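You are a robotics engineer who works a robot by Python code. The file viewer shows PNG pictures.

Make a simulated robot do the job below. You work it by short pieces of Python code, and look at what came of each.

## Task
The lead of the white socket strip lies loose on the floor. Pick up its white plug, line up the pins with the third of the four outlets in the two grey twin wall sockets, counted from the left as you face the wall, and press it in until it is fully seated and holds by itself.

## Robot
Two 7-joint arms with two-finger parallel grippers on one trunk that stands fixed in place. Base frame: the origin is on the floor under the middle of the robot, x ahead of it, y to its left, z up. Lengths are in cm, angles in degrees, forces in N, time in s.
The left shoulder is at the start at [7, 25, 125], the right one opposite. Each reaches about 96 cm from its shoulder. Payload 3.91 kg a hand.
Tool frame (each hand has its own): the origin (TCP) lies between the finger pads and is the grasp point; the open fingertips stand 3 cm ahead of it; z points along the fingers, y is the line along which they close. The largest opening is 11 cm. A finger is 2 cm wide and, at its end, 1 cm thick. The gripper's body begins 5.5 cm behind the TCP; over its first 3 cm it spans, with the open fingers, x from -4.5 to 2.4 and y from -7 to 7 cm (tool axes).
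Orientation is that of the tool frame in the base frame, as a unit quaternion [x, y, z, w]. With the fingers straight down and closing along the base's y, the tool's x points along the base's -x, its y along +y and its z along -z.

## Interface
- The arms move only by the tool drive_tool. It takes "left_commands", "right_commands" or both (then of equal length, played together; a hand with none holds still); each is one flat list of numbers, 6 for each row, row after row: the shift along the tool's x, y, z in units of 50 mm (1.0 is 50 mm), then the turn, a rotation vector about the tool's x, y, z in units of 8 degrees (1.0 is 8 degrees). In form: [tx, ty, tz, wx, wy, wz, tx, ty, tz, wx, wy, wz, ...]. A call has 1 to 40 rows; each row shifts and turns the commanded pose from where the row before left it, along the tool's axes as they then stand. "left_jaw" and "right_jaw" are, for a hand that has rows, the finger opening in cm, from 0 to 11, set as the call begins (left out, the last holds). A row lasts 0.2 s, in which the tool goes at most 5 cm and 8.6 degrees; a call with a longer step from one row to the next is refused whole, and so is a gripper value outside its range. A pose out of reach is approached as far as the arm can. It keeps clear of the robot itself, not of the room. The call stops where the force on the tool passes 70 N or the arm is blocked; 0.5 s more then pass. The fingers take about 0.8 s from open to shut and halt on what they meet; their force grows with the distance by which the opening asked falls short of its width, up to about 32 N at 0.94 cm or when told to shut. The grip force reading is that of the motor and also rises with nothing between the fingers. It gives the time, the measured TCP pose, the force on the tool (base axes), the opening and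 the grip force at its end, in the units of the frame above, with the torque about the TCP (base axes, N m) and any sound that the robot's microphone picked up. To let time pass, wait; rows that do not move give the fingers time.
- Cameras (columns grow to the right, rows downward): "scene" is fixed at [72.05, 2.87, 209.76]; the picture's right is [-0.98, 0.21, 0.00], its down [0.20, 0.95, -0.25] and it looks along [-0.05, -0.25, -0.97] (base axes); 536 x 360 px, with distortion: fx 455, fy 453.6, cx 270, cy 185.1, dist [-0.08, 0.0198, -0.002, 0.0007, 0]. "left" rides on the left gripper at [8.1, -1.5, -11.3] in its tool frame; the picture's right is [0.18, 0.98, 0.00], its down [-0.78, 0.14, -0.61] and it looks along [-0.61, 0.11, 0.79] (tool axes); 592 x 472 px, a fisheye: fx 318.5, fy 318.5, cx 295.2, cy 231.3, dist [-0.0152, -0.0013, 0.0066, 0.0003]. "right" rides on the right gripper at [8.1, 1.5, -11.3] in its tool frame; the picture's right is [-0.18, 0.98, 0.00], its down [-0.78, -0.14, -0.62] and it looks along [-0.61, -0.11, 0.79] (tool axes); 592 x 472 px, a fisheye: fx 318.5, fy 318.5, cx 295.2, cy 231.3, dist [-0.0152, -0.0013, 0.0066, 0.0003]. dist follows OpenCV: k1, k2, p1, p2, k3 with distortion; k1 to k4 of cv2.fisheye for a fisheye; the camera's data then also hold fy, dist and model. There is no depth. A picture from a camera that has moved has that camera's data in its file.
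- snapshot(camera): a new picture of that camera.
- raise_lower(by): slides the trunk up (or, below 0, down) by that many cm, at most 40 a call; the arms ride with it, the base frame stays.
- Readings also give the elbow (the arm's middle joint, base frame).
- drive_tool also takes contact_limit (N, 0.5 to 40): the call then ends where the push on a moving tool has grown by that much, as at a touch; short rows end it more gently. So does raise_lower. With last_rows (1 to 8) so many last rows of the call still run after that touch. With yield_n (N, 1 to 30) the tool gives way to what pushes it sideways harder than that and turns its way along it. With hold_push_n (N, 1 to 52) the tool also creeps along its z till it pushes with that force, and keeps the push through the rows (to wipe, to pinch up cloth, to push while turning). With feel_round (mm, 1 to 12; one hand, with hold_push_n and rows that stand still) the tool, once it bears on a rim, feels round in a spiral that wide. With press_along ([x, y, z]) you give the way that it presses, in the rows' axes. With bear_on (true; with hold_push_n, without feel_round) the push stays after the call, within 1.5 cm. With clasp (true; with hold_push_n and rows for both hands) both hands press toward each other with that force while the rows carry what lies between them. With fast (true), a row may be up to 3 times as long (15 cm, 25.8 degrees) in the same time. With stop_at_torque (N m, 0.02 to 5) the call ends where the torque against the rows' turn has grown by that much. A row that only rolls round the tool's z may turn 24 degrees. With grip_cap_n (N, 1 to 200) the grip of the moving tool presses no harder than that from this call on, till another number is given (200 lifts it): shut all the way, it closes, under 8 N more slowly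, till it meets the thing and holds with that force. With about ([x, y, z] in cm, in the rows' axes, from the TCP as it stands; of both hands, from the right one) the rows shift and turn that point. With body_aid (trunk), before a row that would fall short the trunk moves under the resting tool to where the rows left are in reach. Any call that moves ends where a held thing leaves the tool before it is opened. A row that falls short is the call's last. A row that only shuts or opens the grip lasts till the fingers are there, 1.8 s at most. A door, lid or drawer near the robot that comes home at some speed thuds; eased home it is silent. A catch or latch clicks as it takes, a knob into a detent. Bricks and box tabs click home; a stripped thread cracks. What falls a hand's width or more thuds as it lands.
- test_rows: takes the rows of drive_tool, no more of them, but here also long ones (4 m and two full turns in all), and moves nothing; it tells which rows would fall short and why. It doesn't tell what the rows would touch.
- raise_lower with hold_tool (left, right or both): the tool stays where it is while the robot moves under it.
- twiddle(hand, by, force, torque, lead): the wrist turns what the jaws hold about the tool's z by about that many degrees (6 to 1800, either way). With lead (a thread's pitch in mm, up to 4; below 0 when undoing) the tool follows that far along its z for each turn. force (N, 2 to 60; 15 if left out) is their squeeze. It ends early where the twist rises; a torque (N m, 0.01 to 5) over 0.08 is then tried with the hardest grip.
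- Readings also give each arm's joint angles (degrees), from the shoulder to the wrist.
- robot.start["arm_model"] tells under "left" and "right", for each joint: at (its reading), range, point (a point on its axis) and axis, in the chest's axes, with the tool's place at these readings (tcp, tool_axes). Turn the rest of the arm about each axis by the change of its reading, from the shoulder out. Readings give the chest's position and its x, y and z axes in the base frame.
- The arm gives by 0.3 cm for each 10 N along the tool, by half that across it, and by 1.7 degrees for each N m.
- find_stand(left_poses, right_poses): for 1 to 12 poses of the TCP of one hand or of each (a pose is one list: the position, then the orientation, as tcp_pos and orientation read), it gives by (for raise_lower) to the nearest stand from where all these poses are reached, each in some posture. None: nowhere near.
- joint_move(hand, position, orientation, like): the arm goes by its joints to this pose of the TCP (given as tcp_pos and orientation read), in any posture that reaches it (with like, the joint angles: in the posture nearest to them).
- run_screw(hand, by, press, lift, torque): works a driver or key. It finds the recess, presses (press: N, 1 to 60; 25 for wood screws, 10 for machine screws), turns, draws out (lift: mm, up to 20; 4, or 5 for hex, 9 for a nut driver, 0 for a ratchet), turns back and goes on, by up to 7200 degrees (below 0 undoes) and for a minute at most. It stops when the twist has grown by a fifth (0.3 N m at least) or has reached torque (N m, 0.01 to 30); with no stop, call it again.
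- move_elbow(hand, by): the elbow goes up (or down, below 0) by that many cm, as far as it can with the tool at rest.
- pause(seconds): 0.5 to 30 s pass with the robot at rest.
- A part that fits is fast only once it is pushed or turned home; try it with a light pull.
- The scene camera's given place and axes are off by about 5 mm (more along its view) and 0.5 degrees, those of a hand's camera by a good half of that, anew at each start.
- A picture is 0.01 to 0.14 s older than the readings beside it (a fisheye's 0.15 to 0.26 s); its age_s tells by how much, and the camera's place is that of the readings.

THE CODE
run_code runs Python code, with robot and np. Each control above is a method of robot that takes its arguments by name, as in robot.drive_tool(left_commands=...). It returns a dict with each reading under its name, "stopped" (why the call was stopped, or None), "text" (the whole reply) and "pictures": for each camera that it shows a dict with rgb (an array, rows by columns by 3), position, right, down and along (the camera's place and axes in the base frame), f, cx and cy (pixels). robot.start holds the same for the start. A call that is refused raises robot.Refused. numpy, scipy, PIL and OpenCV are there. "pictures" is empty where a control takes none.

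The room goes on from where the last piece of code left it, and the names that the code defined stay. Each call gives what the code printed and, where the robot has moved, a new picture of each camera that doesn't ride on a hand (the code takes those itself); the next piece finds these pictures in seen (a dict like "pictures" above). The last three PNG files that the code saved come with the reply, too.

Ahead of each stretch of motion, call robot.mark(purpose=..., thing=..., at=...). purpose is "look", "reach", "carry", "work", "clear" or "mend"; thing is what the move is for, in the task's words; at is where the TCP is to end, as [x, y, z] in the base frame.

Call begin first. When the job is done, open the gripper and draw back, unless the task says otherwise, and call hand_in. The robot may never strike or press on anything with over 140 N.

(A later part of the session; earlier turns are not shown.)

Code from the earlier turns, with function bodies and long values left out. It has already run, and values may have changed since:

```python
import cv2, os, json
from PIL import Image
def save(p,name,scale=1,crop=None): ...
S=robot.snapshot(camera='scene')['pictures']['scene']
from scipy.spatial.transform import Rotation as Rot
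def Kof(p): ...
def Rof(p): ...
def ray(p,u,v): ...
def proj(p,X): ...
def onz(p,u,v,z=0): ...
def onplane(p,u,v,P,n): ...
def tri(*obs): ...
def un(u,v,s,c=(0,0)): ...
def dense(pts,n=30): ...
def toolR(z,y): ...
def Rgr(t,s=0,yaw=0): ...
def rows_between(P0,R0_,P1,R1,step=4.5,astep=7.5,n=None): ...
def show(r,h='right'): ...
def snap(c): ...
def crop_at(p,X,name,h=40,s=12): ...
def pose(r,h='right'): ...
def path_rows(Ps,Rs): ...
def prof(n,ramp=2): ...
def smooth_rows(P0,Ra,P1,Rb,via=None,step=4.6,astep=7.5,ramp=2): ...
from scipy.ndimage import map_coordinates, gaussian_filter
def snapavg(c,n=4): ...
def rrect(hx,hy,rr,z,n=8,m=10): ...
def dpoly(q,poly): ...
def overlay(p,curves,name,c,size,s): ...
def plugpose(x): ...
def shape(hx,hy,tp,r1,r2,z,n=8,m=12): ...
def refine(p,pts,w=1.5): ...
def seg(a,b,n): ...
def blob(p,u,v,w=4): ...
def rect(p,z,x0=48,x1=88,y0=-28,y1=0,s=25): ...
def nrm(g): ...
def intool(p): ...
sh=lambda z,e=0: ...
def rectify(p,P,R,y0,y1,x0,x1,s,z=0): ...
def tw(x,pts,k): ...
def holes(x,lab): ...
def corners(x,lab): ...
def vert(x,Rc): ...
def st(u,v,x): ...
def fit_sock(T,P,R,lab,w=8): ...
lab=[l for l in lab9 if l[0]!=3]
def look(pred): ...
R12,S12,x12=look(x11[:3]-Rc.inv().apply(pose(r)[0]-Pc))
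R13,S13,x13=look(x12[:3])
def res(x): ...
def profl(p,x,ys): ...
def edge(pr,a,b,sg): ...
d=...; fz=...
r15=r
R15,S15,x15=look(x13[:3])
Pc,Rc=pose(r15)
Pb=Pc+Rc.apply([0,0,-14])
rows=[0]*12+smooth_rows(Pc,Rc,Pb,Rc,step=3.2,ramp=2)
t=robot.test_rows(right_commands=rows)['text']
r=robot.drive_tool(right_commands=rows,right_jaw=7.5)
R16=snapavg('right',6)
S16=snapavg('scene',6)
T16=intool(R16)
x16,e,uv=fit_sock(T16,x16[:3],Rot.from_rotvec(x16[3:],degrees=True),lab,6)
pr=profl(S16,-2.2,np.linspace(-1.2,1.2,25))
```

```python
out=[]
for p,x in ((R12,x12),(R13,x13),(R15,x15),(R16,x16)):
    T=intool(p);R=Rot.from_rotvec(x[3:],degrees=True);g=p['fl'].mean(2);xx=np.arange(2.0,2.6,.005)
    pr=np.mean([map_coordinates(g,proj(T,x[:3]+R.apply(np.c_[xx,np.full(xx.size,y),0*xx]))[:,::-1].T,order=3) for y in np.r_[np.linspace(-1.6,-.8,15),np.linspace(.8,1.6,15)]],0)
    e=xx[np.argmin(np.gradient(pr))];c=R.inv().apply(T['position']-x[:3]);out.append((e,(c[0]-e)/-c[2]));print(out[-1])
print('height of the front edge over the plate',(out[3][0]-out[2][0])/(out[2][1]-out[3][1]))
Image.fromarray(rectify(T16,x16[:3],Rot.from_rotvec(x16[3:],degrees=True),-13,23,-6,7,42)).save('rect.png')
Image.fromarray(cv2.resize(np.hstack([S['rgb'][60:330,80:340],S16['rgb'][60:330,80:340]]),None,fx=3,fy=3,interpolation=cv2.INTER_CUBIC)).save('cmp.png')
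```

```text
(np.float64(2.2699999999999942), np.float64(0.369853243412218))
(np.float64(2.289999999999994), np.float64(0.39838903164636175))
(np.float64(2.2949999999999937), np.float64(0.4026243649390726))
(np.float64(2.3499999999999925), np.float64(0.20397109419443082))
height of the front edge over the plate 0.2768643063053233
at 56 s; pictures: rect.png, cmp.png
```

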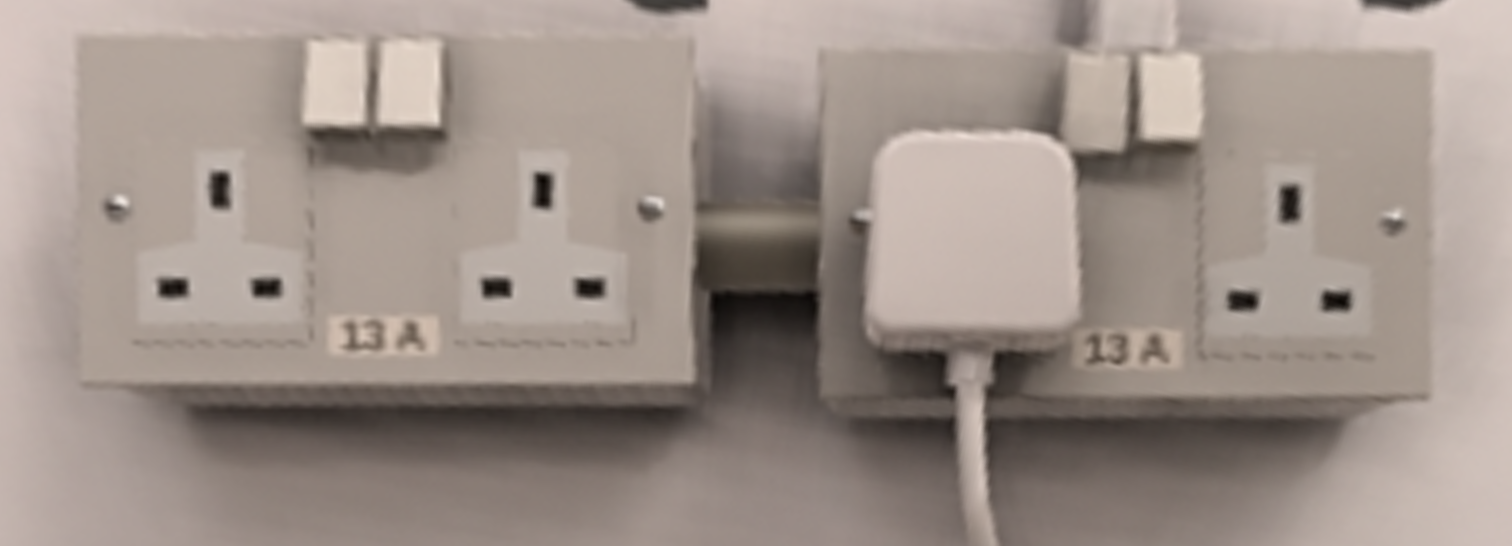

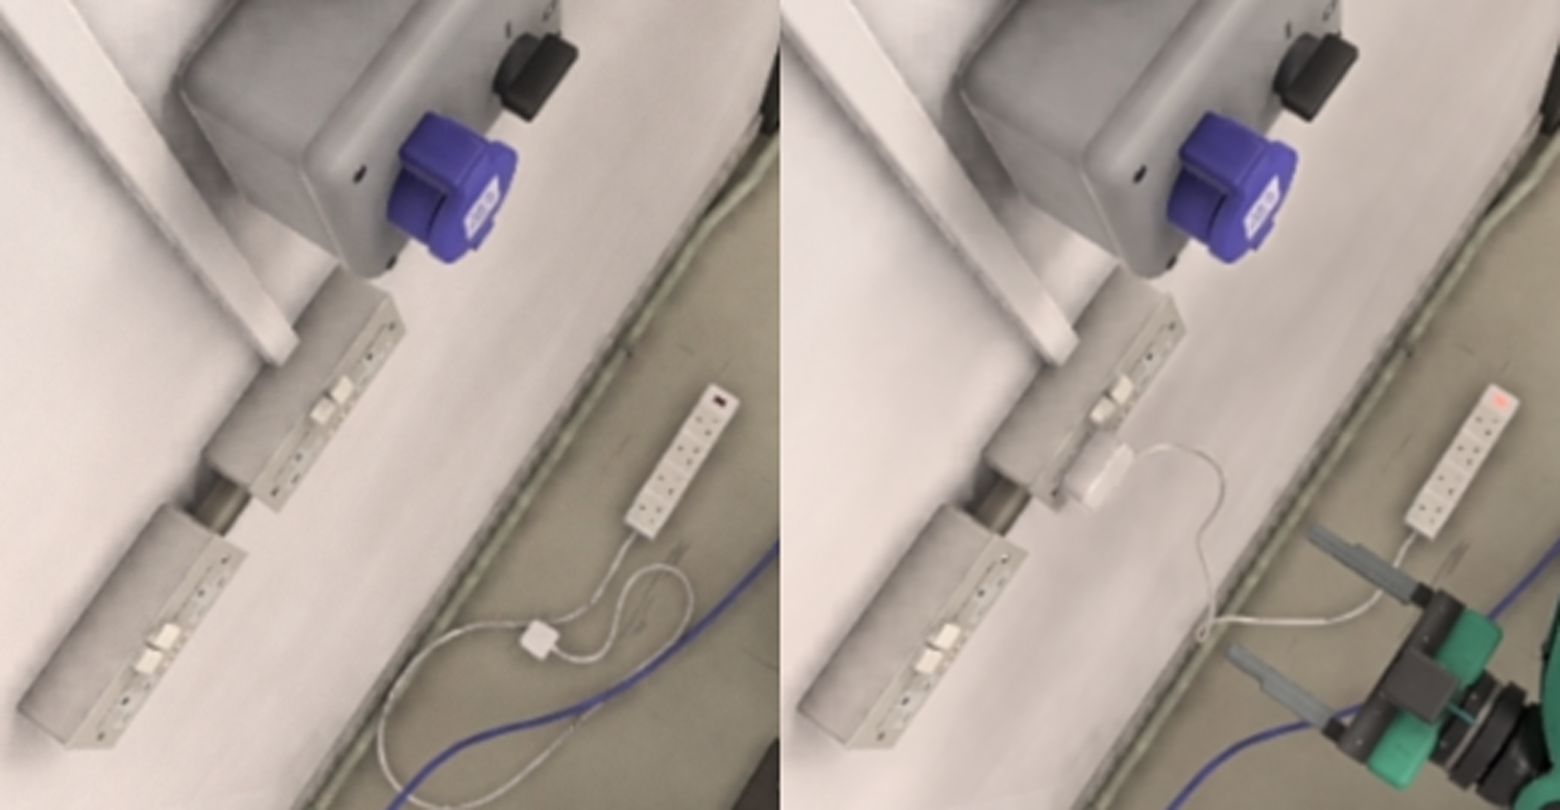

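Request:
hand_in()

```text
Handed in.
```

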